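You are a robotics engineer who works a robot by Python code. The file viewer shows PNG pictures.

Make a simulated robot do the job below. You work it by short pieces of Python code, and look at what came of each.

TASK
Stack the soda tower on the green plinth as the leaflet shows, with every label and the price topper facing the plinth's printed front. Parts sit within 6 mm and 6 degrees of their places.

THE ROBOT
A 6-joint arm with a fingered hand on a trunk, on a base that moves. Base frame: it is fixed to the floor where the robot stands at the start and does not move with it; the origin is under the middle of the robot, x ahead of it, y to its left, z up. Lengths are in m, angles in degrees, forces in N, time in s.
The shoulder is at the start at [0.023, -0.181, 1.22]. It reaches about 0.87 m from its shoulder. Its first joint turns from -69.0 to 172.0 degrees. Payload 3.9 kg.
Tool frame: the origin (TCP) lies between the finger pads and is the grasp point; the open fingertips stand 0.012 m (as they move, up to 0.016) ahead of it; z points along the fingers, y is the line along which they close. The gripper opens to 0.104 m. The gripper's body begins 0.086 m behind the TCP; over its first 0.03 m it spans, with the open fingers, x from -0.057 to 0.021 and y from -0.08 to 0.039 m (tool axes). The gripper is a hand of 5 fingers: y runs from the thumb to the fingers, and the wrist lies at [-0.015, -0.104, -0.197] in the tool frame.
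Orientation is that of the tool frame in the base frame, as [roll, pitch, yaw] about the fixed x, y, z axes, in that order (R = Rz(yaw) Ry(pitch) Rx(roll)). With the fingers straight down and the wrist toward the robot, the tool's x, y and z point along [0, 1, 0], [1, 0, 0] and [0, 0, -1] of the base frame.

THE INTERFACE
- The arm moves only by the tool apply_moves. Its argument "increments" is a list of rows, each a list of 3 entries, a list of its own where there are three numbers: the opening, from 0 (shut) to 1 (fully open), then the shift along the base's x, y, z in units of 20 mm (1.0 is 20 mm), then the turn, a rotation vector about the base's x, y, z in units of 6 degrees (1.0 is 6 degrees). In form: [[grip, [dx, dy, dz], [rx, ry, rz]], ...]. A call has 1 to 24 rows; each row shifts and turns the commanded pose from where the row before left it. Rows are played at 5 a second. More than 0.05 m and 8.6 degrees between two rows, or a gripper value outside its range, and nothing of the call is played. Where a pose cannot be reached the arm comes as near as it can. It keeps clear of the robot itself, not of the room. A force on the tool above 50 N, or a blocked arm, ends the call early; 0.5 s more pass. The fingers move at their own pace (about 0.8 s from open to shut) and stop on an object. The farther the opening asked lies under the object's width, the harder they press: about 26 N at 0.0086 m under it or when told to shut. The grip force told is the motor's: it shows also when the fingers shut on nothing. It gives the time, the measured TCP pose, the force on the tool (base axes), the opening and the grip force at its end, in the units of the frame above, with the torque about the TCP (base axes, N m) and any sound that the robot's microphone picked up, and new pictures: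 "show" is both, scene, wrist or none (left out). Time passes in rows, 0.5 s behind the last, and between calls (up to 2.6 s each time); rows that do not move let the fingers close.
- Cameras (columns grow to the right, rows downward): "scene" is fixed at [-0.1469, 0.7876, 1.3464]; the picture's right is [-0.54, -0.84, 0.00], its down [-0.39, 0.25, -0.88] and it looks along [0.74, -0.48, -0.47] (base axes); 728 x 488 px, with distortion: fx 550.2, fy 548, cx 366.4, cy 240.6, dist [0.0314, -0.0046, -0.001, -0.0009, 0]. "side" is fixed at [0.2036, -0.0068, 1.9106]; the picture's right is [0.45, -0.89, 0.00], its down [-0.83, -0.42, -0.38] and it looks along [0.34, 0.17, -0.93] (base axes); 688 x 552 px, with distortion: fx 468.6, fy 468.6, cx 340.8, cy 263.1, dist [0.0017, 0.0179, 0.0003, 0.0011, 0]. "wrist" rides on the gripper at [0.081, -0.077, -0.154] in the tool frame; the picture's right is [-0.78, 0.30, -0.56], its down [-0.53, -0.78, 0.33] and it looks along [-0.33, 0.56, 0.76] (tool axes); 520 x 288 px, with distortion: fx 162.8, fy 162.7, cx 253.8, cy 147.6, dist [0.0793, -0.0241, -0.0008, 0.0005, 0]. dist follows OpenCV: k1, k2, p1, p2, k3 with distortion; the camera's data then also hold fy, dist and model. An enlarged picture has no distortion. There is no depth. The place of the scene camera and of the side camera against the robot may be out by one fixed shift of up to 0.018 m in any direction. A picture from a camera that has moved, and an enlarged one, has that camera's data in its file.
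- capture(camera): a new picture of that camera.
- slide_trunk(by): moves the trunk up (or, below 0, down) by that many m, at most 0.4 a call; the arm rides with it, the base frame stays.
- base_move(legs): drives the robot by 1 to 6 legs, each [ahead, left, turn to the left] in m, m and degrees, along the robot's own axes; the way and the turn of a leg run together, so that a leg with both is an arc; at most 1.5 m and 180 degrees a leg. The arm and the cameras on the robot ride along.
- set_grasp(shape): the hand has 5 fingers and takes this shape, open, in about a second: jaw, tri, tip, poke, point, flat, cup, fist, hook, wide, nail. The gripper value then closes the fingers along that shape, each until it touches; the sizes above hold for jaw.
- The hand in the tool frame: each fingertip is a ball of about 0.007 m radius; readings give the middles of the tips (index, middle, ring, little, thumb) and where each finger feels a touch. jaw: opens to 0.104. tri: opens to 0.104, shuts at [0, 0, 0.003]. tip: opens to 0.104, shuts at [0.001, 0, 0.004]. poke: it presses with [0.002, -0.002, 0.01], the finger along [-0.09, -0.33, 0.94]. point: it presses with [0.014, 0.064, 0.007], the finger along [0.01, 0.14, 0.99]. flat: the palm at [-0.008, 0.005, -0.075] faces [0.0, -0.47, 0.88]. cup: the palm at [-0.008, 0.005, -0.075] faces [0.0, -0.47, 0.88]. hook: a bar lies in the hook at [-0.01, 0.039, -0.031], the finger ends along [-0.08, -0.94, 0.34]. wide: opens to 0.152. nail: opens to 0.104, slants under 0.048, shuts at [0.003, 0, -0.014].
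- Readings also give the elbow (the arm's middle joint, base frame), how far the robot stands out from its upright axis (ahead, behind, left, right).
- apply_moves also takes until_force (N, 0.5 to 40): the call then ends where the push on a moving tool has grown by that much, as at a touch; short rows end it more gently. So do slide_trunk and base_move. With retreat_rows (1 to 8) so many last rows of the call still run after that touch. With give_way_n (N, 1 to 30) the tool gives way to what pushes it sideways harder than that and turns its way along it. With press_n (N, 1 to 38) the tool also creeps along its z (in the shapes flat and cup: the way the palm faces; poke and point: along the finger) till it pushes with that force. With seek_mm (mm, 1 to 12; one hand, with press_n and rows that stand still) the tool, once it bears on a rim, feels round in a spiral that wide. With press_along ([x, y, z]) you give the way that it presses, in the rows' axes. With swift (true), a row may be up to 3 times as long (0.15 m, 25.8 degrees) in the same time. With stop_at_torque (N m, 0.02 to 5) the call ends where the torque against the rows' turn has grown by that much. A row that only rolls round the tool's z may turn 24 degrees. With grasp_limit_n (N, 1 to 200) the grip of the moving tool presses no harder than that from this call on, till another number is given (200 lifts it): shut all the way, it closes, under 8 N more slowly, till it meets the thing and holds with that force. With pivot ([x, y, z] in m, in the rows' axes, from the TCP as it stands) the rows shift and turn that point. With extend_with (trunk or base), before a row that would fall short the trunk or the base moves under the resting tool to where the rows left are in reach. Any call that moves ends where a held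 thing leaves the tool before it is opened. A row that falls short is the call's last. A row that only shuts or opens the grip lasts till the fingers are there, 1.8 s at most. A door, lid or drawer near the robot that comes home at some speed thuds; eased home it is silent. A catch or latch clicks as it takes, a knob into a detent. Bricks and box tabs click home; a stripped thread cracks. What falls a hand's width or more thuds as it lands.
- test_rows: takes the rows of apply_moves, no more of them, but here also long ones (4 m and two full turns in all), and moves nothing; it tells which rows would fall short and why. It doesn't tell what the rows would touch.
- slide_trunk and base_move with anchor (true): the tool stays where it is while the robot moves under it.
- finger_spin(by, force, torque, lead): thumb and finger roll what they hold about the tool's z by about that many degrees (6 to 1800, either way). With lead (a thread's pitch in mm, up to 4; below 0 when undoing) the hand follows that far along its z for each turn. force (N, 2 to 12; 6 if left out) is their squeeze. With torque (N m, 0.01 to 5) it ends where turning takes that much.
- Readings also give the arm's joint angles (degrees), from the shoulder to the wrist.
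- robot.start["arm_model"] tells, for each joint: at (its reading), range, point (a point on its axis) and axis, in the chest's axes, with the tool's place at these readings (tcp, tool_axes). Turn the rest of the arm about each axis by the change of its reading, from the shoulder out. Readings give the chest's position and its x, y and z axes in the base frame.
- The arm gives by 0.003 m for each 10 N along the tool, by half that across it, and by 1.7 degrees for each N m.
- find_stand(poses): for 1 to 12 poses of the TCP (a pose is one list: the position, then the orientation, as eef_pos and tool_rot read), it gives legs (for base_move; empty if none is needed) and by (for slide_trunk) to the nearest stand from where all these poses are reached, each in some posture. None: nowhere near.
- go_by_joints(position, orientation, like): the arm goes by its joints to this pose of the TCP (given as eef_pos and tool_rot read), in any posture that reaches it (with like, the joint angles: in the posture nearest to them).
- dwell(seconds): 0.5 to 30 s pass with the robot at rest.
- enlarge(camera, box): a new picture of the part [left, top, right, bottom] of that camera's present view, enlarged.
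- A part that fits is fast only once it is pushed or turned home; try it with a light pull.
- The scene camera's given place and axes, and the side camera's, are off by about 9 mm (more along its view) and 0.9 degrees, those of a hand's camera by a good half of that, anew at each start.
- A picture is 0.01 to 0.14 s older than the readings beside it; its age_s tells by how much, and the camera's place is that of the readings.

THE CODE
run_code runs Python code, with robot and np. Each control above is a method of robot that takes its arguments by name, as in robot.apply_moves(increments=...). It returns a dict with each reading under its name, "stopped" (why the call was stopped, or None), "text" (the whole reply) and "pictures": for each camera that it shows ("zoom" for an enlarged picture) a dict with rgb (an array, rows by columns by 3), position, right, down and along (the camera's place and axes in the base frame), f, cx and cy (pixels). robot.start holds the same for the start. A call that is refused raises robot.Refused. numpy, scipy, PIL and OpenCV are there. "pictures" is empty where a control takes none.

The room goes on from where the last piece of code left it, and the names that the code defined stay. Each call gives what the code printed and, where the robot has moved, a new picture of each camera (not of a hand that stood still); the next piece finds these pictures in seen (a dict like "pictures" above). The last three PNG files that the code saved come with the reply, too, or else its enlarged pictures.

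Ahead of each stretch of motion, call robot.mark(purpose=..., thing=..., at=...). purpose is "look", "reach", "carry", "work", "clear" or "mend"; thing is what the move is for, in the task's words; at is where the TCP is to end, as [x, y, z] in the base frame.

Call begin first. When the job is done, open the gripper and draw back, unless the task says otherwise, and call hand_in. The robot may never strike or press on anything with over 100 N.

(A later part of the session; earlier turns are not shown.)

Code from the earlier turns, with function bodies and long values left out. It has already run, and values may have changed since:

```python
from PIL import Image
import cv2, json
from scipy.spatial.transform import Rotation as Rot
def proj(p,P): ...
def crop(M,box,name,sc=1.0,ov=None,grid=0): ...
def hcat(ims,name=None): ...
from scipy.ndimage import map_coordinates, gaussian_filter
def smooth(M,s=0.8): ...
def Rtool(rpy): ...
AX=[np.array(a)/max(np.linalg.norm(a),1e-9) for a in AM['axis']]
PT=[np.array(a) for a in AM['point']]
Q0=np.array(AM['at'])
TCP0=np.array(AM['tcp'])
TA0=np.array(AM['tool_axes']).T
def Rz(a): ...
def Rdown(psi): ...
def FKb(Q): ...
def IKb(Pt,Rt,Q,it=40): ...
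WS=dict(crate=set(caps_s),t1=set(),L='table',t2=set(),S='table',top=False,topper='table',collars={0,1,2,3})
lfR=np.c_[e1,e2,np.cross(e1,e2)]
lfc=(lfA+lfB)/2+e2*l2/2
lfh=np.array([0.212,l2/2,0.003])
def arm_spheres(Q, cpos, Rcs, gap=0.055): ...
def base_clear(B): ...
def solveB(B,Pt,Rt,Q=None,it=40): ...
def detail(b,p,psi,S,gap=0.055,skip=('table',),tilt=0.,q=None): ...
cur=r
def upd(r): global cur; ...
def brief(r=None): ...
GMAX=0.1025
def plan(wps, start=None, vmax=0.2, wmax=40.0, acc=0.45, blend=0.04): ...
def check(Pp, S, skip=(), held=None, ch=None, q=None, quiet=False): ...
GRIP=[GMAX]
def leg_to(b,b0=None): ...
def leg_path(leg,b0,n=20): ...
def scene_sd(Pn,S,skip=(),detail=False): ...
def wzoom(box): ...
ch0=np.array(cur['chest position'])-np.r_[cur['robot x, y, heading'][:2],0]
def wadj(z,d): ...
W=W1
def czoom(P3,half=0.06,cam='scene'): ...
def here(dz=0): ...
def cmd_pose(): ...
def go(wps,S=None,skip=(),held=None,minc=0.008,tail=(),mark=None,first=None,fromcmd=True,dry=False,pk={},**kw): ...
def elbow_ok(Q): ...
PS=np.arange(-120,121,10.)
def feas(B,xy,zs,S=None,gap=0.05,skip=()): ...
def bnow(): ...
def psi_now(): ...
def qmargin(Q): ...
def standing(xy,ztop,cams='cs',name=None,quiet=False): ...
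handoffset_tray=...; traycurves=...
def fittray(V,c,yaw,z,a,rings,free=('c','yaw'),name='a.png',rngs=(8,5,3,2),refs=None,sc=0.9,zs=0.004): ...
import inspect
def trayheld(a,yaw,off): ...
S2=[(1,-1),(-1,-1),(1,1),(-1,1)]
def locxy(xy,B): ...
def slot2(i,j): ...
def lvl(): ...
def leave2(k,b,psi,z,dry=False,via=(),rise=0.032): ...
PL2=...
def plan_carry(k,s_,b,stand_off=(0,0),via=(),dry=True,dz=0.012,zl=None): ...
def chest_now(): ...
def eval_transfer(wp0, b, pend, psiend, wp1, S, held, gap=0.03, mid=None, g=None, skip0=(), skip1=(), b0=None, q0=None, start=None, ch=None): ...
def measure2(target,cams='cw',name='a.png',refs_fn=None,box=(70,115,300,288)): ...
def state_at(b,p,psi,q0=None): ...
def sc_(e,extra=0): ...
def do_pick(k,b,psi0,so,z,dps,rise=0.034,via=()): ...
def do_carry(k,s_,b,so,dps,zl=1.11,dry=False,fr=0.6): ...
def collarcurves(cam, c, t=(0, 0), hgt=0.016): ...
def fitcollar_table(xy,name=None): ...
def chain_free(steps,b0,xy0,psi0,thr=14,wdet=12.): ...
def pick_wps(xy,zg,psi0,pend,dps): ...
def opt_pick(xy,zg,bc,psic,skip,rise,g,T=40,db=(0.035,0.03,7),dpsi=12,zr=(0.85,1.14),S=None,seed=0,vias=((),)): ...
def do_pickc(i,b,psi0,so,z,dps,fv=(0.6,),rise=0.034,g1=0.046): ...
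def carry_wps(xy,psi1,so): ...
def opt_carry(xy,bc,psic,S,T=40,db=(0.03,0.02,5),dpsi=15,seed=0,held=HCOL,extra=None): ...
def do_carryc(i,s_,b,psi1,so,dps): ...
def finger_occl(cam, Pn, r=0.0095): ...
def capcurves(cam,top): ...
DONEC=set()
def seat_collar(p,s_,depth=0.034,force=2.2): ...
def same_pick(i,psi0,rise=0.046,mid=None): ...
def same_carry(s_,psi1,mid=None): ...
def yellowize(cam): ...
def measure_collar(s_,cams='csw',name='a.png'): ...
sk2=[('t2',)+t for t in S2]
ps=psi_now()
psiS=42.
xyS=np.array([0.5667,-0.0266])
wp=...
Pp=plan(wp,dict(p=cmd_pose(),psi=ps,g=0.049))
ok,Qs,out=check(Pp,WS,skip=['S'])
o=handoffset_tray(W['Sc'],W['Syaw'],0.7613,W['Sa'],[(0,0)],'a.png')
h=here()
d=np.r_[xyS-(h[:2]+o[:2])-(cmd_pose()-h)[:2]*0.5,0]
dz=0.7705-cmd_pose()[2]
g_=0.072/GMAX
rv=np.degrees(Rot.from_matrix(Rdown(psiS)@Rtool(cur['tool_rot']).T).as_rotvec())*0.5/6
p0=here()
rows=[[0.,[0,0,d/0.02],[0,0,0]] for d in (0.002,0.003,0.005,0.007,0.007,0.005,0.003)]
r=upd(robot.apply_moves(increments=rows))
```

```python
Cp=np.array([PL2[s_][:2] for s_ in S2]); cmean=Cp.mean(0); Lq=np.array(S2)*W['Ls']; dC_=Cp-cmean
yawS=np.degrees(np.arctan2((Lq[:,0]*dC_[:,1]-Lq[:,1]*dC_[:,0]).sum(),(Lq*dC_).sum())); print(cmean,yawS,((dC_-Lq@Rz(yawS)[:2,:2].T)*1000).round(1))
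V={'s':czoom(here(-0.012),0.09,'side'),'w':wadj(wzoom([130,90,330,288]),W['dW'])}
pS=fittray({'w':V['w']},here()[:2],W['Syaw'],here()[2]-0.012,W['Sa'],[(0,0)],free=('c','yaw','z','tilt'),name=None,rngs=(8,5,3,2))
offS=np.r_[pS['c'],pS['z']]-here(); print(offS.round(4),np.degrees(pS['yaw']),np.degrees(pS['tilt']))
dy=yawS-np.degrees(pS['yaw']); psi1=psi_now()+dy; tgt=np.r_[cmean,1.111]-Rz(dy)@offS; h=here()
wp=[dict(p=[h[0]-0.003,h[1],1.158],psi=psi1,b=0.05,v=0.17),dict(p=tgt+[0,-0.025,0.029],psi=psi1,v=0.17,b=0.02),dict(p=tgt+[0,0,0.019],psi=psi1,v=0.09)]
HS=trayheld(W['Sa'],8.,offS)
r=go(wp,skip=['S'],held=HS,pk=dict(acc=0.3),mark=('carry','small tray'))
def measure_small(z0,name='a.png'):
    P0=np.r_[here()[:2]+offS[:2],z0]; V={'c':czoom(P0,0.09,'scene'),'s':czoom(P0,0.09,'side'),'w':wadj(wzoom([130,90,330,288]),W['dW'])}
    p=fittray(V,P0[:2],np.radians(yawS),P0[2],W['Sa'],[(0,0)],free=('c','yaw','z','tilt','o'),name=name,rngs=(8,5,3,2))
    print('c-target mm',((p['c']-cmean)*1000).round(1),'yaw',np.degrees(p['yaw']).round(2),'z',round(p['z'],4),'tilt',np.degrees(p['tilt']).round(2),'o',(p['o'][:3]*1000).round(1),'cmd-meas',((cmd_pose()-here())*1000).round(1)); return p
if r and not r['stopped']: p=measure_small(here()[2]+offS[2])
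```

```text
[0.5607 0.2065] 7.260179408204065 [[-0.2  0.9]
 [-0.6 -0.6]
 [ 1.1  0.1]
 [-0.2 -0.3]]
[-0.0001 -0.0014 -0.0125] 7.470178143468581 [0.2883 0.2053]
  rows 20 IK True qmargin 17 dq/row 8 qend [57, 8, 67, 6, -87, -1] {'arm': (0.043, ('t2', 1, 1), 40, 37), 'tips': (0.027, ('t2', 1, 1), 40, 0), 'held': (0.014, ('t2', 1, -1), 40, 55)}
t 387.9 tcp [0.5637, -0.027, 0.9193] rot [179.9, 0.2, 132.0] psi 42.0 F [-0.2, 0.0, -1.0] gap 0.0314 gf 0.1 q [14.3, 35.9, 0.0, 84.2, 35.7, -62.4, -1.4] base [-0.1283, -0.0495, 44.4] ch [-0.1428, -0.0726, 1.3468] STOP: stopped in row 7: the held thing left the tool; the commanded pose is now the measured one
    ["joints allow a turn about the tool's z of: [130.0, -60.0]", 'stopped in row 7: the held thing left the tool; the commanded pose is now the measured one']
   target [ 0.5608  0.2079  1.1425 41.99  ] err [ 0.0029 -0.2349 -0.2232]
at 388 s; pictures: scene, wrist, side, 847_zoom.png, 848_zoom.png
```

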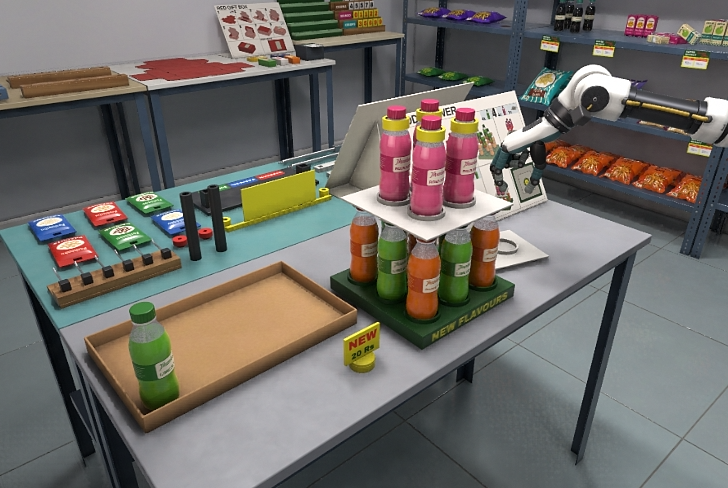

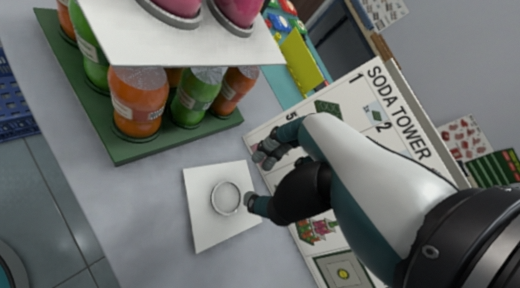

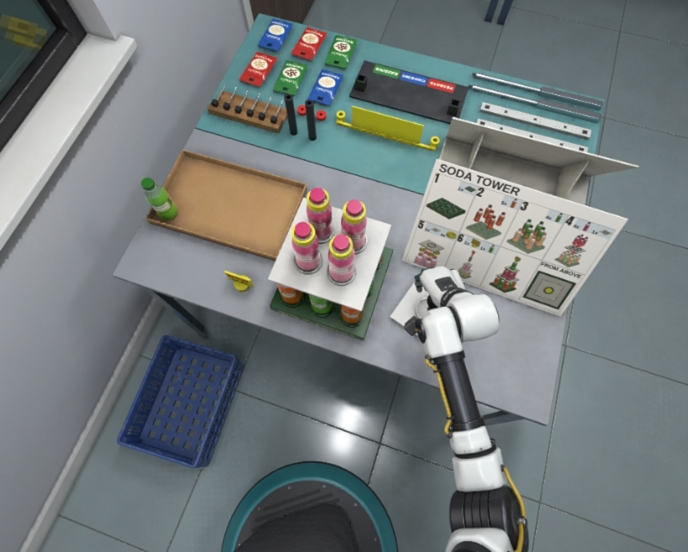

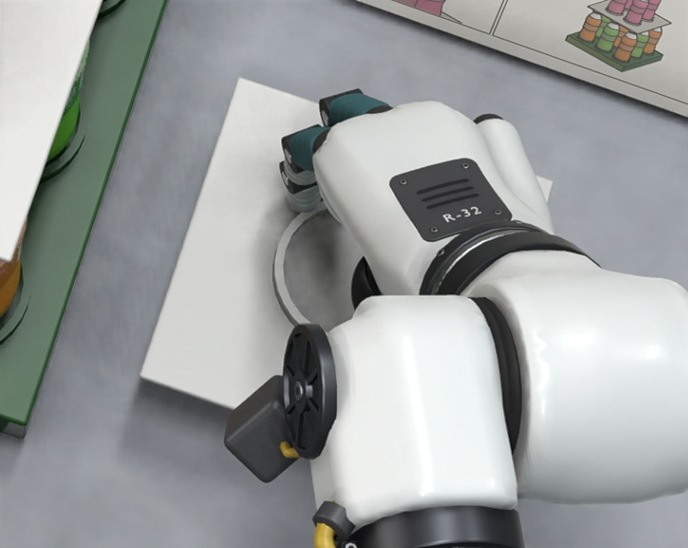

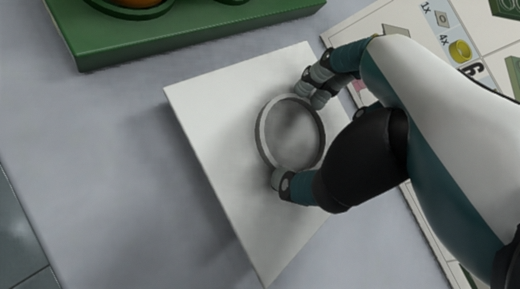

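```python
print(cur['text'])
zw=wadj(wzoom([160,130,300,270]),W['dW']); zs=czoom(np.array([0.57,-0.03,0.76]),0.11,'side'); zc=czoom(np.array([0.57,-0.03,0.76]),0.11)
hcat([crop(zw,[0,0,999,999],None,1.6,[]),crop(zs,[0,0,999,999],None,1,[]),crop(zc,[0,0,999,999],None,1,[])],'a.png'); print(zw['rgb'].shape)
w0=wadj(wzoom([0,0,520,288]),W['dW']); print(w0['rgb'].shape)
```

```text
clock: 387.9
eef_pos: [0.5637, -0.027, 0.9193]
tool_rot: [179.9, 0.2, 132.0]
force: [-0.2, 0.0, -1.0]
wrist_torque: [-0.05, -0.02, 0.01]
finger_gap: 0.0314
grip_force: 0.1
shape: tri
fingertips: [[0.0079, 0.0241, 0.0035], [-0.0082, 0.0215, 0.004], [-0.0247, -0.0074, -0.0565], [-0.0355, -0.0092, -0.0617], [0.0007, -0.023, 0.0029]]
joint angles: [14.3, 35.9, 0.0, 84.2, 35.7, -62.4, -1.4]
elbow: [0.2127, -0.2429, 1.0955]
joints allow a turn about the tool's z of: [130.0, -60.0]
trunk travel left (down, up): [-0.449, 0.008]
robot x, y, heading: [-0.1283, -0.0495, 44.4]
stands out: [0.568, 0.292, 0.284, 0.529]
chest position: [-0.1428, -0.0726, 1.3468]
chest axes: [[0.7156, 0.6985, -0.0014], [-0.6985, 0.7156, 0.0036], [0.0035, -0.0016, 1.0]]
stopped in row 7: the held thing left the tool; the commanded pose is now the measured one
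(289, 520, 3)
(289, 520, 3)
at 389 s; pictures: none, as the robot has not moved
```

View /tmp/a.png

```text
The path /tmp/a.png does not exist. Please provide a valid path.
```

```python
import os; print(os.getcwd())
w0=seen['wrist'] if 'wrist' in seen else None
zw=wadj(wzoom([160,130,300,270]),W['dW'])
# rough corners from the plain wrist picture
wp_=wadj(wzoom([0,0,520,288]),W['dW'])
best=None
V={'w':zw,'s':czoom(np.array([0.57,-0.03,0.76]),0.11,'side'),'c':czoom(np.array([0.57,-0.03,0.76]),0.11)}
def score(c,yaw):
    C=traycurves(zw,c,yaw,0.7613,W['Sa'],[(0,0)]); sm=smooth(zw['src']); Pn=np.vstack([x[0][x[2]] for x in C]); T=np.vstack([x[1][x[2]] for x in C])
    uv=proj(zw,Pn); tt=proj(zw,Pn+T*1e-4)-uv; tt/=np.linalg.norm(tt,axis=1)[:,None]; nr=np.c_[-tt[:,1],tt[:,0]]
    f=lambda u: map_coordinates(sm[0],[u[:,1],u[:,0]],order=1,mode='nearest')
    return np.minimum(np.abs(f(uv+2*nr)-f(uv-2*nr)),40).mean()
R_=[(score(np.array([x,y]),np.radians(a)),x,y,a) for x in np.arange(0.55,0.61,0.003) for y in np.arange(-0.05,0.0,0.003) for a in np.arange(-40,15,2.)]
R_.sort(reverse=True); print(R_[:3])
pS=fittray(V,np.array(R_[0][1:3]),np.radians(R_[0][3]),0.7613,W['Sa'],[(0,0)],free=('c','yaw','z','tilt','o'),name='b.png',rngs=(6,4,3,2))
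print(pS['c'],np.degrees(pS['yaw']),pS['z'],np.degrees(pS['tilt']),pS['o'].round(4))
```

```text
/workdir/runs/start0
[(np.float32(36.86014), np.float64(0.5950000000000001), np.float64(-0.047), np.float64(-10.0)), (np.float32(36.23405), np.float64(0.5920000000000001), np.float64(-0.047), np.float64(-10.0)), (np.float32(36.217487), np.float64(0.5950000000000001), np.float64(-0.047), np.float64(-8.0))]
[ 0.5942 -0.0449] -8.968889945067593 0.7612220021695946 [ 0.0288 -0.0963] [ 0.0006  0.0019 -0.0005  0.0005 -0.0014 -0.0002]
at 389 s; pictures: b.png
```

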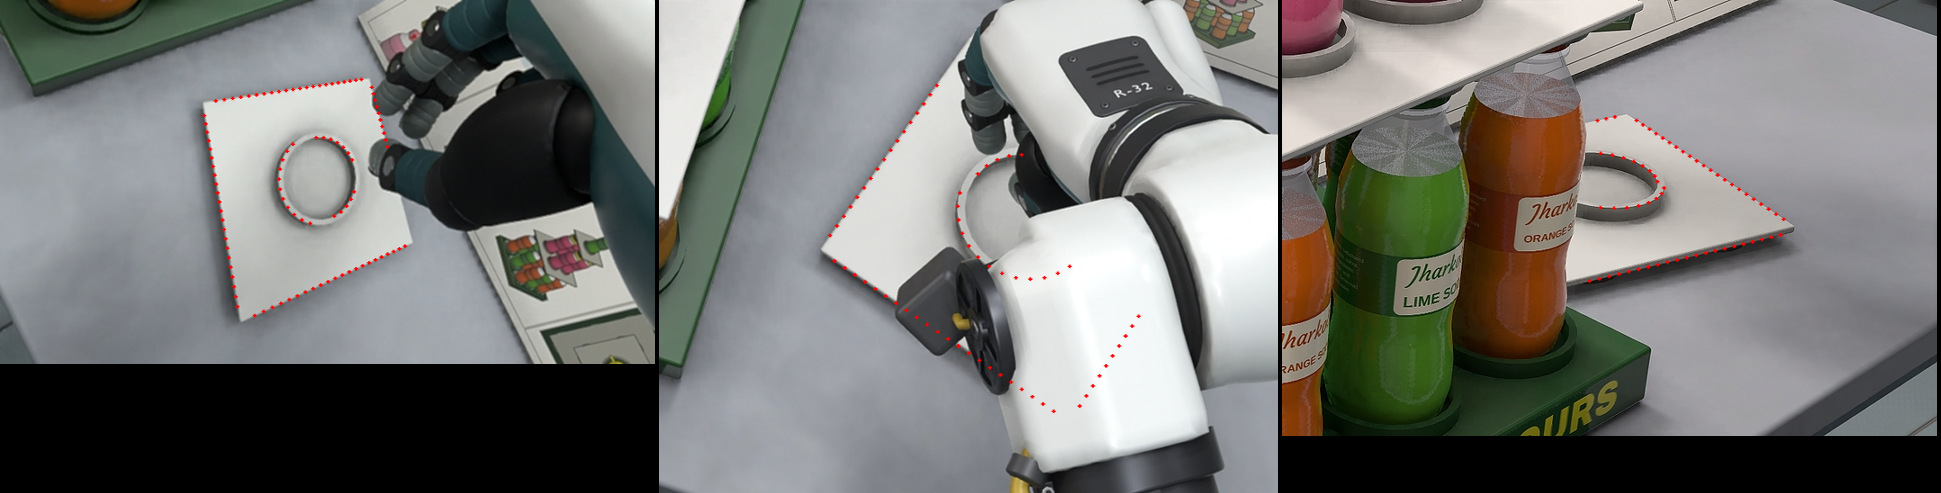

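```python
W['Sc']=pS['c'].copy(); W['Syaw']=pS['yaw']
print(lfc,lfR.round(3),lfh)
for psi_ in (-8.97,81.03):
    Rr=Rdown(psi_); tcp=np.r_[W['Sc'],0.749]
    pts=np.array([[x,y,z] for x in (0.006,-0.011,-0.028,-0.043) for y,z in ((0.083,-0.013),(0.083,-0.03),(0.075,-0.055))]+[[0,-0.083,-0.013],[0,-0.082,-0.04]])
    D=scene_sd(tcp+pts@Rr.T,WS,('table','S'),True); print(psi_,{k:round(float(v.min()-0.009),3) for k,v in D.items() if v.min()<0.08})
    b4=list(bnow()[:3])+[0.005]
    for p_,ps_ in ((np.r_[W['Sc'],0.748],psi_),(np.r_[W['Sc'],0.9],psi_),(np.r_[W['Sc'],1.13],psi_+10),(np.r_[cmean,1.13],psi_+16.2),(np.r_[cmean,1.098],psi_+16.2)):
        print('   ',p_.round(3),round(ps_),detail(b4,p_,ps_,WS,0.06,('table','S')+tuple(sk2 if p_[2]>1.05 else ())))
```

```text
[ 0.7925 -0.1328  0.8832] [[ 0.105  0.49  -0.865]
 [-0.994  0.052 -0.091]
 [ 0.     0.87   0.493]] [0.212  0.1531 0.003 ]
-8.97 {'leaflet': 0.021}
    [ 0.594 -0.045  0.748] -9 (False, [45, 18, 2, -38, -20, 77], [(0.0, 'L', 32), (0.02, (-1, -1), 32)])
    [ 0.594 -0.045  0.9  ] -9 (True, [24, 23, 67, -6, -67, 49], [(0.054, ('t2', -1, -1), 32), (0.082, 'L', 13)])
    [ 0.594 -0.045  1.13 ] 1 (True, [36, 34, 91, 10, -98, 34], [(0.231, 'L', 37), (0.243, 'leaflet', 37)])
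    [0.561 0.206 1.13 ] 7 (True, [59, 1, 57, -21, -85, 33], [(0.185, 'L', 40), (0.197, (1, 0), 37)])
    [0.561 0.206 1.098] 7 (True, [56, 1, 56, -21, -82, 34], [(0.153, 'L', 40), (0.165, (1, 0), 37)])
81.03 {'plinth': 0.039, 'leaflet': 0.039, (0, -1): 0.06}
    [ 0.594 -0.045  0.748] 81 (False, [51, 29, 2, 64, -49, -97], [(0.059, 'plinth', 36), (0.08, (-1, -1), 36)])
    [ 0.594 -0.045  0.9  ] 81 (True, [43, 36, 38, 60, -73, -71], [(0.085, 'L', 36), (0.097, (0, -1), 37)])
    [ 0.594 -0.045  1.13 ] 91 (True, [54, 44, 61, 64, -102, -56], [(0.209, 'L', 37), (0.226, (0, -1), 37)])
    [0.561 0.206 1.13 ] 97 (False, [83, 14, 17, 35, -85, -65], [(0.185, 'L', 37), (0.197, (0, 1), 40)])
    [0.561 0.206 1.098] 97 (False, [71, 14, 35, 37, -89, -61], [(0.153, 'L', 37), (0.165, (0, 1), 40)])
at 389 s; pictures: none, as the robot has not moved
```

```python
def feas_fixed(B,poses,S,gap=0.06,skip=()):
    n=len(B); Q=np.tile(Q0,(n,1)).astype(float); sc=np.full(n,99.)
    for p_,Rt in poses:
        q,ok,c,Rcs=solveB(B,np.tile(p_,(n,1)),np.tile(Rt,(n,1,1)),Q,40); Q=np.where(ok[:,None],q,Q)
        s_=np.minimum(qmargin(q),10+elbow_ok(q)*600); Cs,rs=arm_spheres(q,c,Rcs,gap)
        s_=np.minimum(s_,(scene_sd(Cs[:,:17],S,skip=('table',)+tuple(skip))-rs[:17]).min(1)*500); sc=np.minimum(sc,np.where(ok,s_,-50))
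    return sc,Q
B6=np.array([[x,y,a,0.005] for x in np.arange(-0.12,0.2,0.02) for y in np.arange(-0.16,0.1,0.02) for a in np.arange(25,76,2.5)]); B6=B6[base_clear(B6)>0.03]; print(len(B6))
fp,_=feas_fixed(B6,[(np.r_[W['Sc'],z],Rdown(81)) for z in (0.9,0.748)],WS,skip=('S',))
fq,_=feas_fixed(B6,[(np.r_[cmean,z],Rdown(97.3)) for z in (1.098,1.135)],WS,skip=sk2)
fr,_=feas_fixed(B6,[(np.r_[cmean,z],Rdown(7.3)) for z in (1.098,1.135)],WS,skip=sk2)
for nm,f2 in (('97',fq),('7',fr)):
    m=np.minimum(fp,f2); print(nm)
    for j in np.argsort(-m)[:6]: print('  ',B6[j,:3].round(2),fp[j].round(1),f2[j].round(1))
```

```text
4128
97
   [-0.02 -0.16 47.5 ] 20.2 20.7
   [ 0.   -0.16 45.  ] 27.2 19.3
   [ 0.   -0.16 42.5 ] 23.0 19.3
   [-0.04 -0.16 55.  ] 21.4 19.2
   [-0.02 -0.16 50.  ] 24.9 19.1
   [-0.06 -0.16 62.5 ] 20.2 19.0
7
   [-0.04 -0.16 57.5 ] 25.4 20.8
   [-0.04 -0.14 55.  ] 24.5 20.2
   [-0.04 -0.16 55.  ] 21.4 20.2
   [-0.04 -0.12 52.5 ] 23.0 19.8
   [-0.06 -0.16 62.5 ] 20.2 19.4
   [-0.04 -0.16 60.  ] 26.0 18.9
at 389 s; pictures: none, as the robot has not moved
```

```python
m=np.minimum(fp,fq); dist=np.linalg.norm(B6[:,:2]-bnow()[:2],axis=1)+np.abs(B6[:,2]-bnow()[2])*0.004
for j in [j for j in np.argsort(dist) if m[j]>15][:12]: print(B6[j,:3].round(2),fp[j].round(1),fq[j].round(1),dist[j].round(3))
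```

```text
[-0.02 -0.12 45.  ] 22.4 15.7 0.132
[-0.04 -0.12 50.  ] 18.4 16.0 0.135
[-0.02 -0.12 42.5 ] 17.1 17.1 0.137
[-0.02 -0.14 45.  ] 19.0 18.9 0.144
[-0.04 -0.12 52.5 ] 23.0 15.2 0.145
[-0.06 -0.12 57.5 ] 17.1 16.3 0.151
[-0.02 -0.14 47.5 ] 23.9 17.4 0.154
[-0.04 -0.14 52.5 ] 20.2 17.6 0.159
[ 0.   -0.14 45.  ] 30.3 16.0 0.159
[-0.06 -0.12 60.  ] 19.2 16.3 0.161
[-0.02 -0.14 50.  ] 27.9 16.2 0.164
[ 0.   -0.12 40.  ] 25.3 15.7 0.164
at 389 s; pictures: none, as the robot has not moved
```

```python
bS=(-0.012,-0.138,46.)
print(detail(list(bS)+[0.005],here(),psi_now(),WS,0.04,('table','S')),base_clear(leg_path(leg_to(bS),bnow())).min())
robot.mark(purpose='mend',thing='small tray',at=here().tolist())
r=upd(robot.base_move(legs=[leg_to(bS)],anchor=True)); brief()
r=upd(robot.set_grasp(shape='wide')); print(r['text'])
for g_ in (1.0,0.95,0.9,0.85,0.8):
    t=robot.test_rows(increments=[[g_,[0,0,0],[0,0,0]]])['text']; T=np.array(json.loads(t.split('(base frame): ')[1].split('\n')[0])); print(g_,((T-here())@Rtool(cur['tool_rot'])).round(4).tolist())
Image.fromarray(czoom(here(0.04),0.11)['rgb']).save('a.png'); Image.fromarray(wzoom([150,60,380,288])['rgb']).save('b.png')
```

```text
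(True, [8, 20, 102, 15, -72, 8], [(0.082, 'L', 36), (0.098, (0, -1), 36)]) 0.1933370856855296
t 392.7 tcp [0.5631, -0.0291, 0.9184] rot [179.7, 0.1, 132.1] psi 42.1 F [-0.5, -0.4, 0.2] gap 0.0 gf 6.4 q [6.0, 19.7, 0.0, 103.9, 15.0, -72.3, 8.6] base [-0.0128, -0.1377, 45.8] ch [-0.0275, -0.1616, 1.345]  
clock: 393.6
eef_pos: [0.5629, -0.0289, 0.9184]
tool_rot: [179.8, 0.1, 132.1]
force: [-0.6, 0.0, 1.4]
wrist_torque: [-0.01, -0.01, -0.04]
finger_gap: 0.149
grip_force: 0.0
shape: wide
fingertips: [[0.0077, 0.0813, -0.0119], [-0.0112, 0.0792, -0.0097], [-0.0276, 0.078, -0.0129], [-0.0465, 0.0658, -0.0254], [-0.0009, -0.0791, -0.0112]]
joint angles: [6.0, 19.7, 0.0, 103.9, 15.0, -72.3, 8.5]
elbow: [0.2494, -0.2918, 1.0393]
trunk travel left (down, up): [-0.449, 0.008]
robot x, y, heading: [-0.0128, -0.1377, 45.8]
stands out: [0.57, 0.297, 0.285, 0.398]
chest position: [-0.0276, -0.1615, 1.345]
chest axes: [[0.6961, 0.7179, -0.0008], [-0.7179, 0.6961, 0.0028], [0.0026, -0.0013, 1.0]]
1.0 [[0.0082, 0.0818, -0.0123], [-0.0103, 0.0799, -0.0103], [-0.0273, 0.0793, -0.0133], [-0.0457, 0.0668, -0.0263], [0.0001, -0.0778, -0.0119]]
0.95 [[0.0082, 0.0818, -0.0123], [-0.0103, 0.0799, -0.0103], [-0.0273, 0.0793, -0.0133], [-0.0457, 0.0668, -0.0263], [0.0001, -0.0778, -0.0119]]
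0.9 [[0.0082, 0.0818, -0.0123], [-0.0103, 0.0799, -0.0103], [-0.0273, 0.0793, -0.0133], [-0.0457, 0.0668, -0.0263], [0.0001, -0.0778, -0.0119]]
0.85 [[0.0082, 0.0818, -0.0123], [-0.0103, 0.0799, -0.0103], [-0.0273, 0.0793, -0.0133], [-0.0457, 0.0668, -0.0263], [0.0001, -0.0778, -0.0119]]
0.8 [[0.0082, 0.0818, -0.0123], [-0.0103, 0.0799, -0.0103], [-0.0273, 0.0793, -0.0133], [-0.0457, 0.0668, -0.0263], [0.0001, -0.0778, -0.0119]]
at 394 s; pictures: scene, wrist, side, a.png, b.png
```

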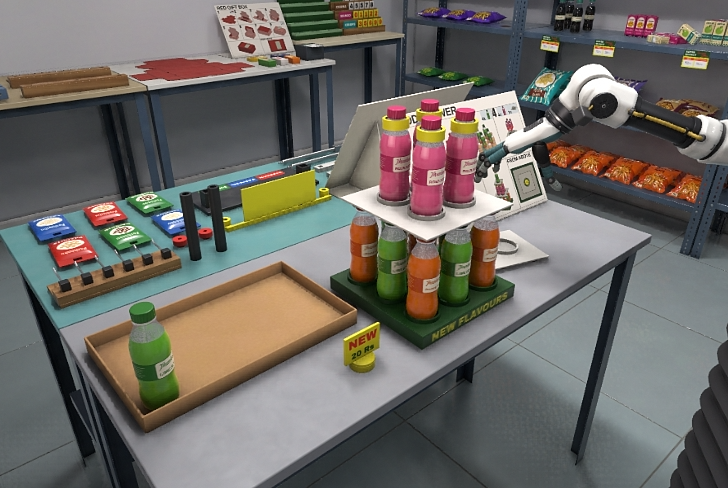

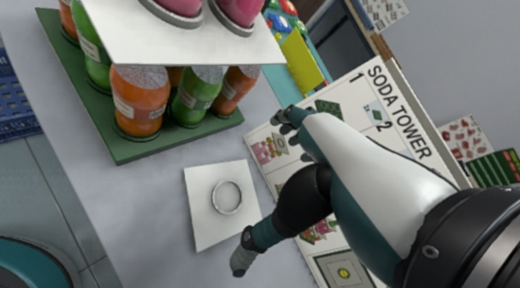

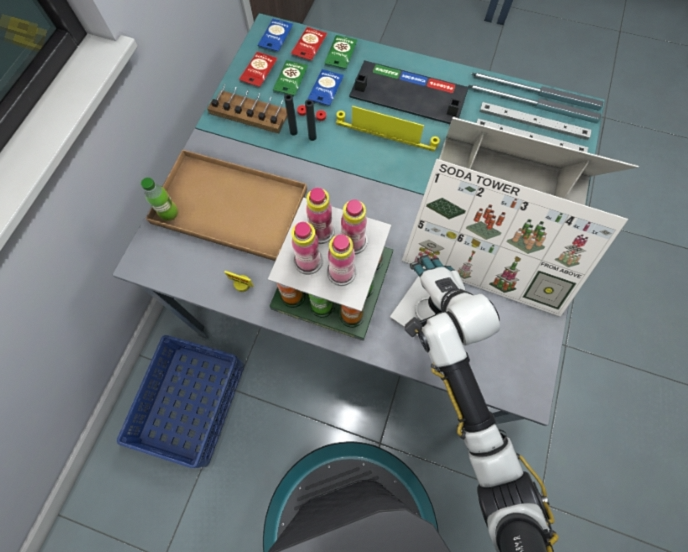

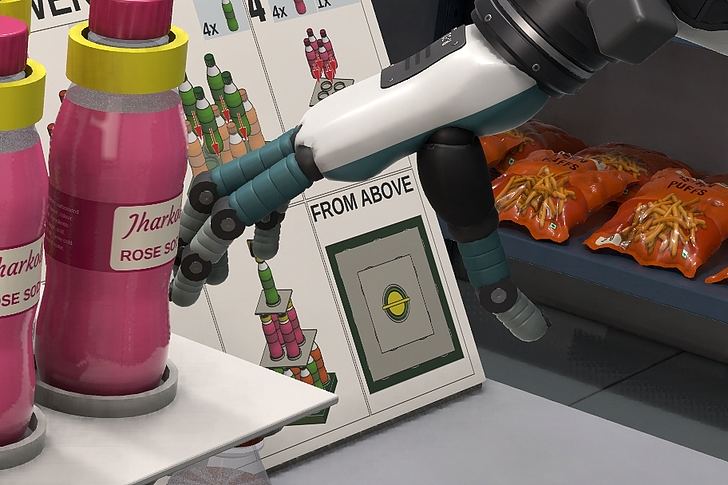

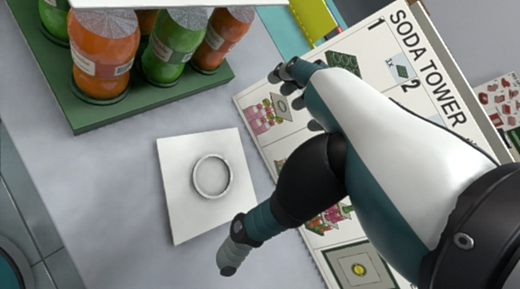

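```python
b4=np.array([list(bnow()[:3])+[0.005]])
fa=feas(b4,W['Sc'],(0.777,0.9,1.05,1.16),WS,gap=0.07,skip=('S',)); fc=feas(b4,cmean,(1.128,1.16),WS,gap=0.06,skip=sk2)
print(np.c_[PS+b4[0,2],fa[0],fc[0]].round().astype(int)[6:21].T)
```

```text
[[-14  -4   6  16  26  36  46  56  66  76  86  96 106 116 126]
 [-50 -50   0   2   4   8  12  16  18  18  16  11   2 -50 -50]
 [  7   8   8  10  11  13  15  18  19  18  17  15  14  13 -50]]
at 394 s; pictures: none, as the robot has not moved
```

```python
robot.mark(purpose='mend',thing='small tray',at=np.r_[W['Sc'],0.797].tolist())
r=upd(robot.set_grasp(shape='tri')); GRIP[0]=GMAX; psiS=58.
wp=[dict(p=np.r_[W['Sc'],0.83],psi=psiS,b=0.03,g=0.074),dict(p=np.r_[W['Sc'],0.797],psi=psiS,v=0.12)]
r=go(wp,skip=['S'])
def relS(name='a.png'):
    zw=wadj(wzoom([130,90,330,288]),W['dW'])
    p=fittray({'w':zw},W['Sc'],W['Syaw'],0.7613 if here()[2]<0.8 else here()[2]-0.017,W['Sa'],[(0,0)],free=('c','yaw','z','tilt'),name=name,rngs=(8,5,3,2))
    d=np.r_[p['c'],p['z']]-here(); print('tray-tcp mm',(d*1000).round(1),'yaw',np.degrees(p['yaw']).round(2),'tilt',np.degrees(p['tilt']).round(2),'cmd-meas',((cmd_pose()-here())*1000).round(1)); return p,d
pS,dS_=relS()
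```

```text
rows 6 IK True qmargin 40 dq/row 11 qend [11, 22, 75, 35, -52, -22] {'arm': (0.055, 'table', 12, 37), 'tips': (0.078, 'L', 0, 0)}
t 396.3 tcp [0.595, -0.0447, 0.7974] rot [180.0, 0.3, 148.1] psi 58.1 F [0.3, -0.2, 0.5] gap 0.0761 gf 0.1 q [10.0, 22.1, 0.0, 76.8, 34.2, -52.6, -21.7] base [-0.0128, -0.1377, 45.8] ch [-0.0272, -0.1616, 1.345]  
    ["joints allow a turn about the tool's z of: [130.0, -60.0]"]
   target [ 0.5942 -0.0449  0.797  58.    ] err [0.0008 0.0002 0.0004]
tray-tcp mm [  1.   -0.7 -36.1] yaw -8.72 tilt [0.83 0.06] cmd-meas [-0.6 -0.3 -0.5]
at 396 s; pictures: scene, wrist, side, a.png
```

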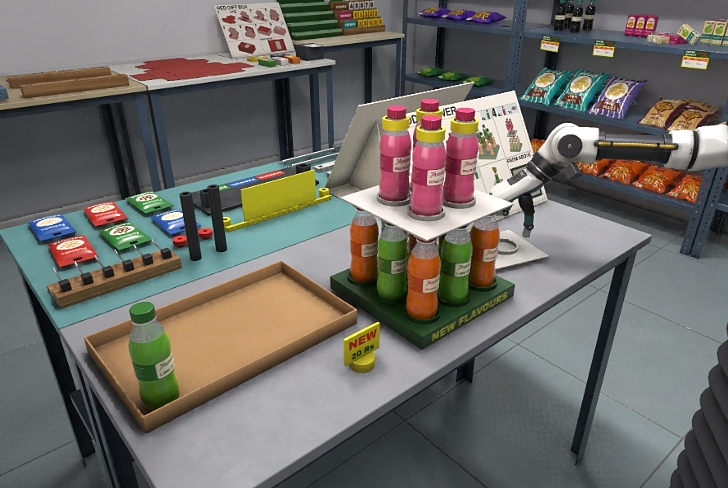

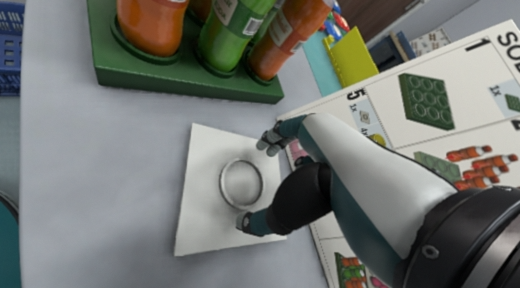

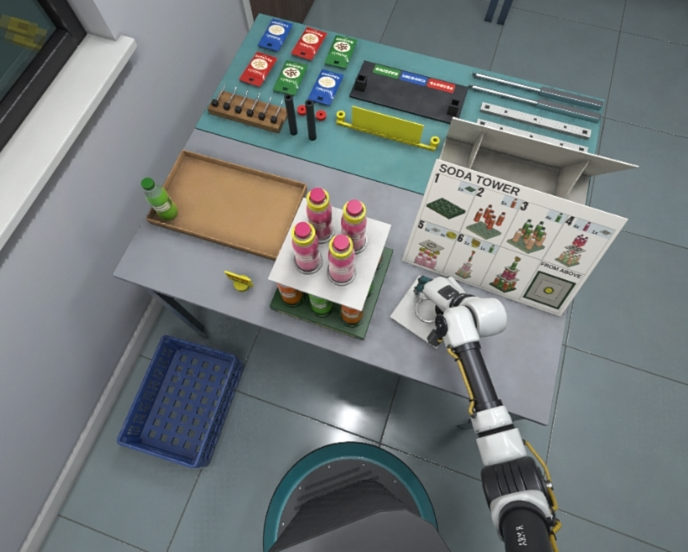

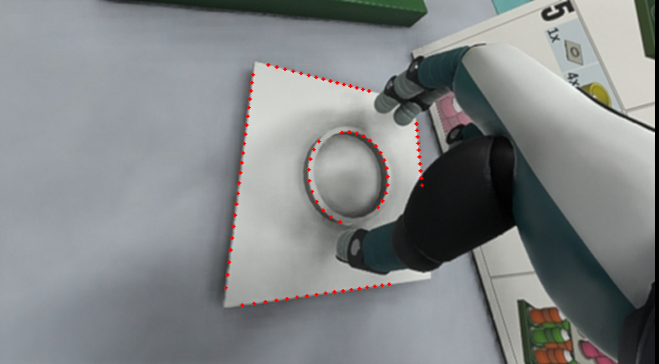

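```python
lag=(cmd_pose()-here())*0.5; d=dS_+[0,0,0.0163]-lag
fr=np.array([0.3,0.35,0.22,0.13]); gs=np.array([0.072,0.070,0.068,0.068])
rows=[[float(g_/GMAX),(d*f/0.02).tolist(),[0,0,0]] for f,g_ in zip(fr,gs)]
robot.mark(purpose='mend',thing='small tray',at=(here()+d).tolist())
r=upd(robot.apply_moves(increments=rows)); GRIP[0]=0.068; brief(); pS,dS_=relS()
Image.fromarray(czoom(here(),0.05)['rgb']).save('b.png')
```

```text
t 397.5 tcp [0.5964, -0.0462, 0.7782] rot [180.0, 0.2, 148.0] psi 58.0 F [0.1, 0.7, -0.7] gap 0.0694 gf 0.0 q [11.3, 21.1, 0.0, 72.0, 35.0, -49.6, -24.5] base [-0.0128, -0.1377, 45.8] ch [-0.0272, -0.1615, 1.345]  
    ["joints allow a turn about the tool's z of: [130.0, -50.0]"]
tray-tcp mm [ -1.4   0.9 -15.5] yaw -8.91 tilt [0.61 0.02] cmd-meas [-1.   0.4 -0.5]
at 398 s; pictures: scene, wrist, side, a.png, b.png
```

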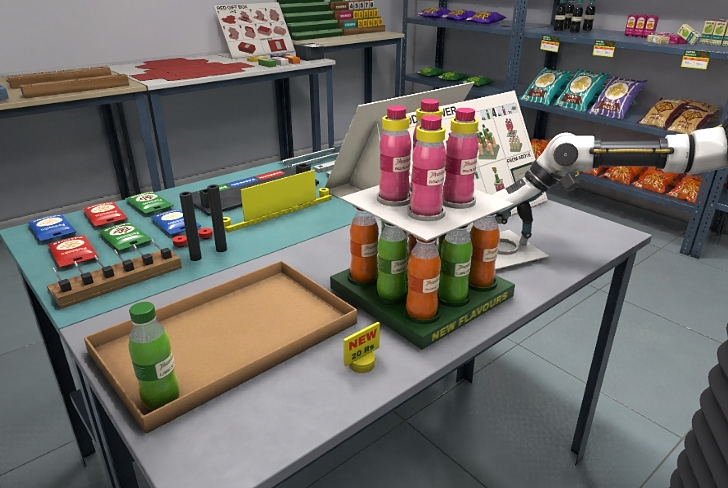

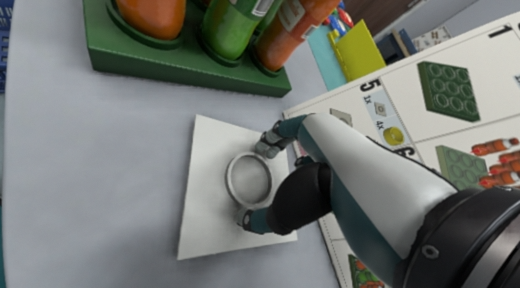

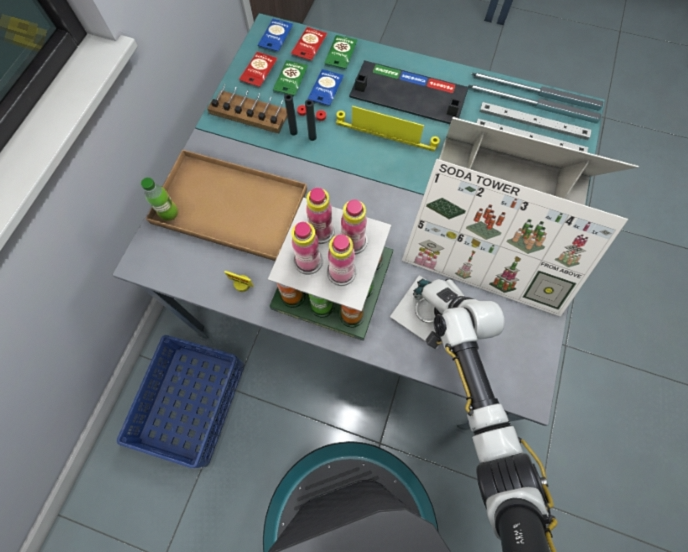

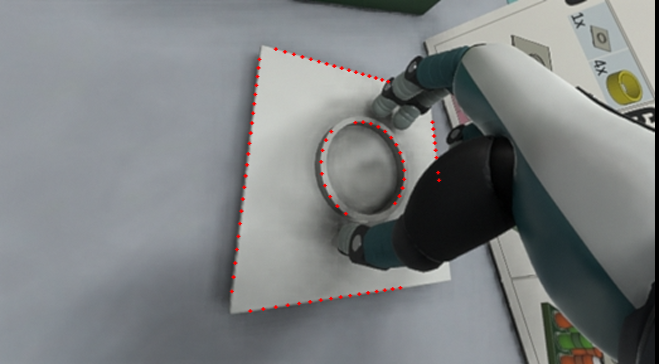

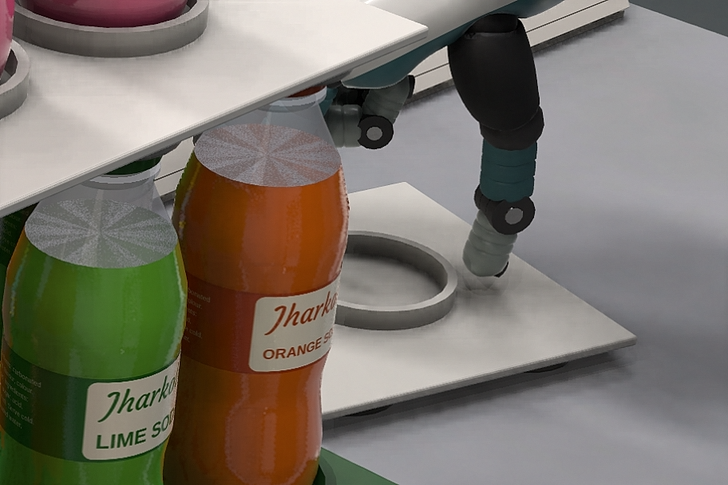

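```python
r=upd(robot.apply_moves(increments=[[0.,[0,0,0],[0,0,0]]]*3,grasp_limit_n=9)); GRIP[0]=0.; print(r['text'])
pS,dS_=relS('c.png')
Image.fromarray(wzoom([215,125,305,235])['rgb']).save('a.png'); Image.fromarray(czoom(here(),0.03)['rgb']).save('b.png')
```

```text
clock: 399.5
eef_pos: [0.5968, -0.0455, 0.7806]
tool_rot: [179.8, 0.2, 148.0]
force: [-0.1, -1.2, 5.3]
mean force: [-0.12, 0.03, 1.88]
wrist_torque: [0.1, 0.01, -0.04]
finger_gap: 0.042
grip_force: 9.1
shape: tri
fingertips: [[0.0083, 0.0258, 0.0033], [-0.0089, 0.0287, 0.004], [-0.0247, -0.0055, -0.0626], [-0.0354, -0.0064, -0.0675], [-0.0002, -0.0307, 0.0028]]
touch: [[0.0096, 0.0266, 0.0106], [-0.0061, 0.0267, 0.0102], -, -, [-0.0044, -0.0318, 0.011]]
joint angles: [11.2, 21.3, 0.0, 72.3, 35.0, -49.8, -24.4]
elbow: [0.277, -0.2777, 1.0475]
joints allow a turn about the tool's z of: [130.0, -50.0]
trunk travel left (down, up): [-0.449, 0.008]
robot x, y, heading: [-0.0128, -0.1377, 45.8]
stands out: [0.554, 0.297, 0.285, 0.452]
chest position: [-0.0286, -0.1608, 1.3462]
chest axes: [[0.6961, 0.7179, -0.0005], [-0.7179, 0.6961, 0.0026], [0.0022, -0.0015, 1.0]]
tray-tcp mm [ -2.8  -4.  -19. ] yaw -8.82 tilt [0.62 0.05] cmd-meas [-0.7 -0.  -3.3]
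at 399 s; pictures: scene, wrist, side, c.png, a.png, b.png
```

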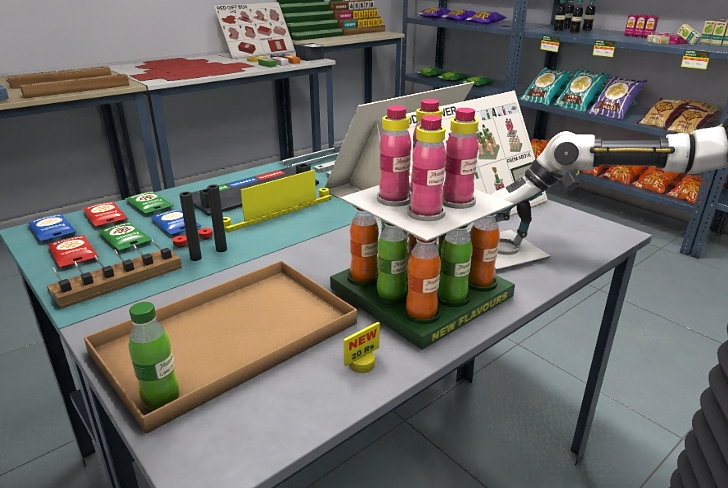

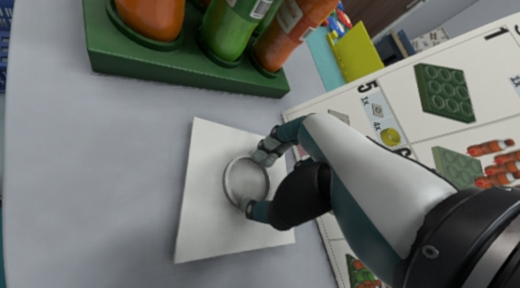

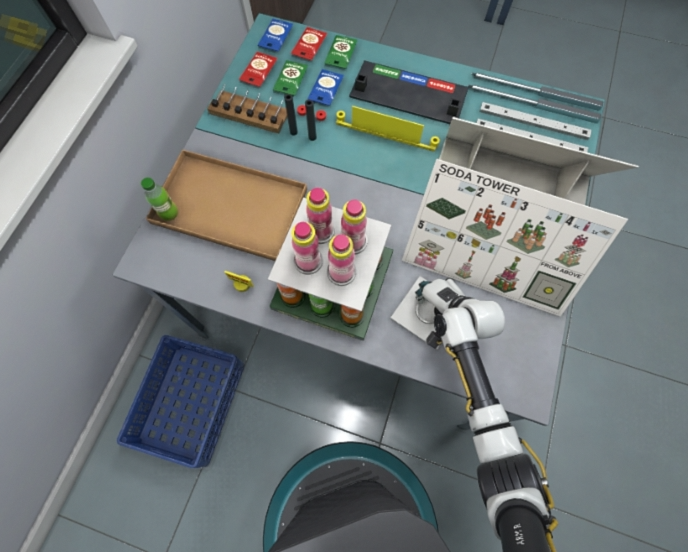

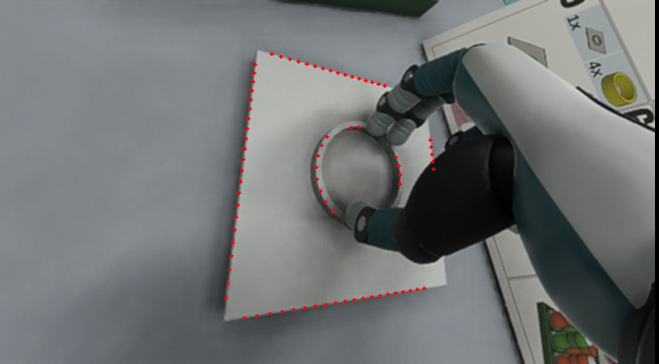

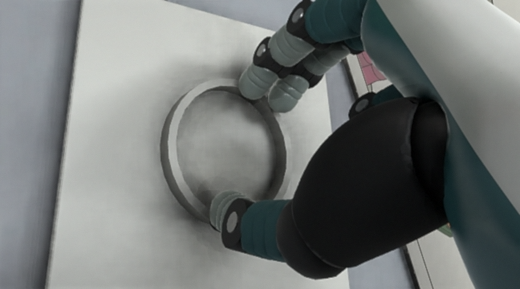

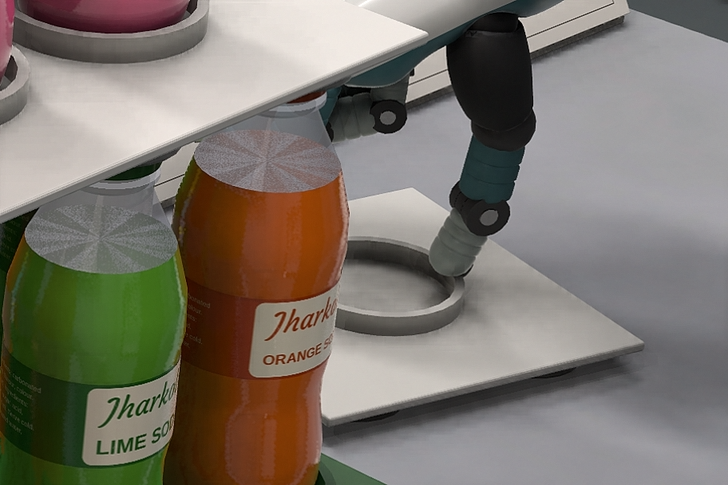

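```python
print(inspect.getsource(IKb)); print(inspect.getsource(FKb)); print(PT.round(3),AX.round(2),TCP0,TA0.round(2),ch0)
def Rside(eta,pitch=0.,flip=False):
    # z forward at heading eta, pitched up; y up (thumb below) or, flipped, y down
    R0=np.array([[0,0,1.],[1,0,0],[0,1,0]]) if not flip else np.array([[0,0,1.],[-1,0,0],[0,-1,0]])
    return Rz(eta)@Rot.from_euler('y',-pitch,degrees=True).as_matrix()@R0
print(Rside(0),np.linalg.det(Rside(0)),np.linalg.det(Rside(0,0,True)))
# table's front edge
def edge_fit():
    V={'s':czoom(np.array([0.42,-0.05,0.75]),0.2,'side'),'c':czoom(np.array([0.42,-0.05,0.75]),0.2,'scene')}
    return V
V=edge_fit(); E=np.array([[0.3925-0.139*t,0.1685+0.990*t,0.75] for t in np.linspace(-0.45,-0.1,15)])
hcat([crop(V[k_],[0,0,999,999],None,1.3,[(proj(V[k_],E),(255,0,0))]) for k_ in V],'a.png')
```

```text
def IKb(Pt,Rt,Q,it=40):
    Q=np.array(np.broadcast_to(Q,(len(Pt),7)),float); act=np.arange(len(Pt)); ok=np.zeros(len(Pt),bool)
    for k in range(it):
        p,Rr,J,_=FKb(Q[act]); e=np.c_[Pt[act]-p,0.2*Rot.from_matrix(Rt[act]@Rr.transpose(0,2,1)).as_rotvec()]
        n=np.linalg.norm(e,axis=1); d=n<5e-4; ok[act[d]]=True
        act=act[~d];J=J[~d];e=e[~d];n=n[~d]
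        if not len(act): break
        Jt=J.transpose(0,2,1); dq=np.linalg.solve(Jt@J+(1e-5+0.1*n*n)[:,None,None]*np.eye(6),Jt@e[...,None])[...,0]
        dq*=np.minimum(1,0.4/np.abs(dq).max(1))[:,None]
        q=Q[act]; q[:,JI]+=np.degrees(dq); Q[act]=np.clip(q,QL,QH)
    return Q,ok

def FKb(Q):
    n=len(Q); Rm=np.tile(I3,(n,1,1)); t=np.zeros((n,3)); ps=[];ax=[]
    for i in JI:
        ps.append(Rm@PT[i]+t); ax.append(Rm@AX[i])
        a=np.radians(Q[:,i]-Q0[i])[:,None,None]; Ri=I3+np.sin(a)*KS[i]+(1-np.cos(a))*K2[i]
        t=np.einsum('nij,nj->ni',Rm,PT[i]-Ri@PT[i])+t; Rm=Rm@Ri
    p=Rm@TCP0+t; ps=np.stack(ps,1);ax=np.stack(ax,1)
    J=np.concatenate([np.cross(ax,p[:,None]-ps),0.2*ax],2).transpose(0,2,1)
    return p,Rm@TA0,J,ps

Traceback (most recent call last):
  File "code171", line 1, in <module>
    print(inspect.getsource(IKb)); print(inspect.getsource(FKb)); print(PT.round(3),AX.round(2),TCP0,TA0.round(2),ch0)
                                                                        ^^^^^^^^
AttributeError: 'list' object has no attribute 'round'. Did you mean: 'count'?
at 399 s; pictures: none, as the robot has not moved
```

```python
print(np.array(PT).round(3),np.array(AX).round(2),TCP0,np.array(TA0).round(2),ch0)
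def Rside(eta,pitch=0.,flip=False):
    # z forward at heading eta, pitched up; y up (thumb below) or, flipped, y down
    R0=np.array([[0,0,1.],[1,0,0],[0,1,0]]) if not flip else np.array([[0,0,1.],[-1,0,0],[0,-1,0]])
    return Rz(eta)@Rot.from_euler('y',-pitch,degrees=True).as_matrix()@R0
print(Rside(0),np.linalg.det(Rside(0)),np.linalg.det(Rside(0,0,True)))
V={'s':czoom(np.array([0.42,-0.02,0.75]),0.1,'side'),'c':czoom(np.array([0.41,0.0,0.75]),0.1,'scene')}
E=np.array([[0.3925-0.139*t,0.1685+0.990*t,0.75] for t in np.linspace(-0.4,0.0,21)])
hcat([crop(V[k_],[0,0,999,999],None,1.3,[(proj(V[k_],E),(255,0,0))]) for k_ in V],'a.png')
```

```text
[[ 0.039 -0.107  0.001]
 [ 0.039 -0.177  0.002]
 [ 0.069 -0.248 -0.061]
 [ 0.168 -0.413 -0.193]
 [ 0.264 -0.428 -0.163]
 [ 0.445 -0.477 -0.059]
 [ 0.481 -0.477 -0.101]] [[-0.   -1.    0.  ]
 [-0.9  -0.   -0.44]
 [ 0.    0.    0.  ]
 [-0.31 -0.7   0.64]
 [ 0.87  0.06  0.49]
 [ 0.05 -1.    0.04]
 [ 0.64 -0.01 -0.77]] [ 0.5593 -0.4633 -0.2508] [[-0.    1.    0.05]
 [ 1.    0.   -0.01]
 [-0.01  0.05 -1.  ]] [-0.0337 -0.0067  1.3409]
[[0. 0. 1.]
 [1. 0. 0.]
 [0. 1. 0.]] 1.0 1.0
at 399 s; pictures: a.png
```

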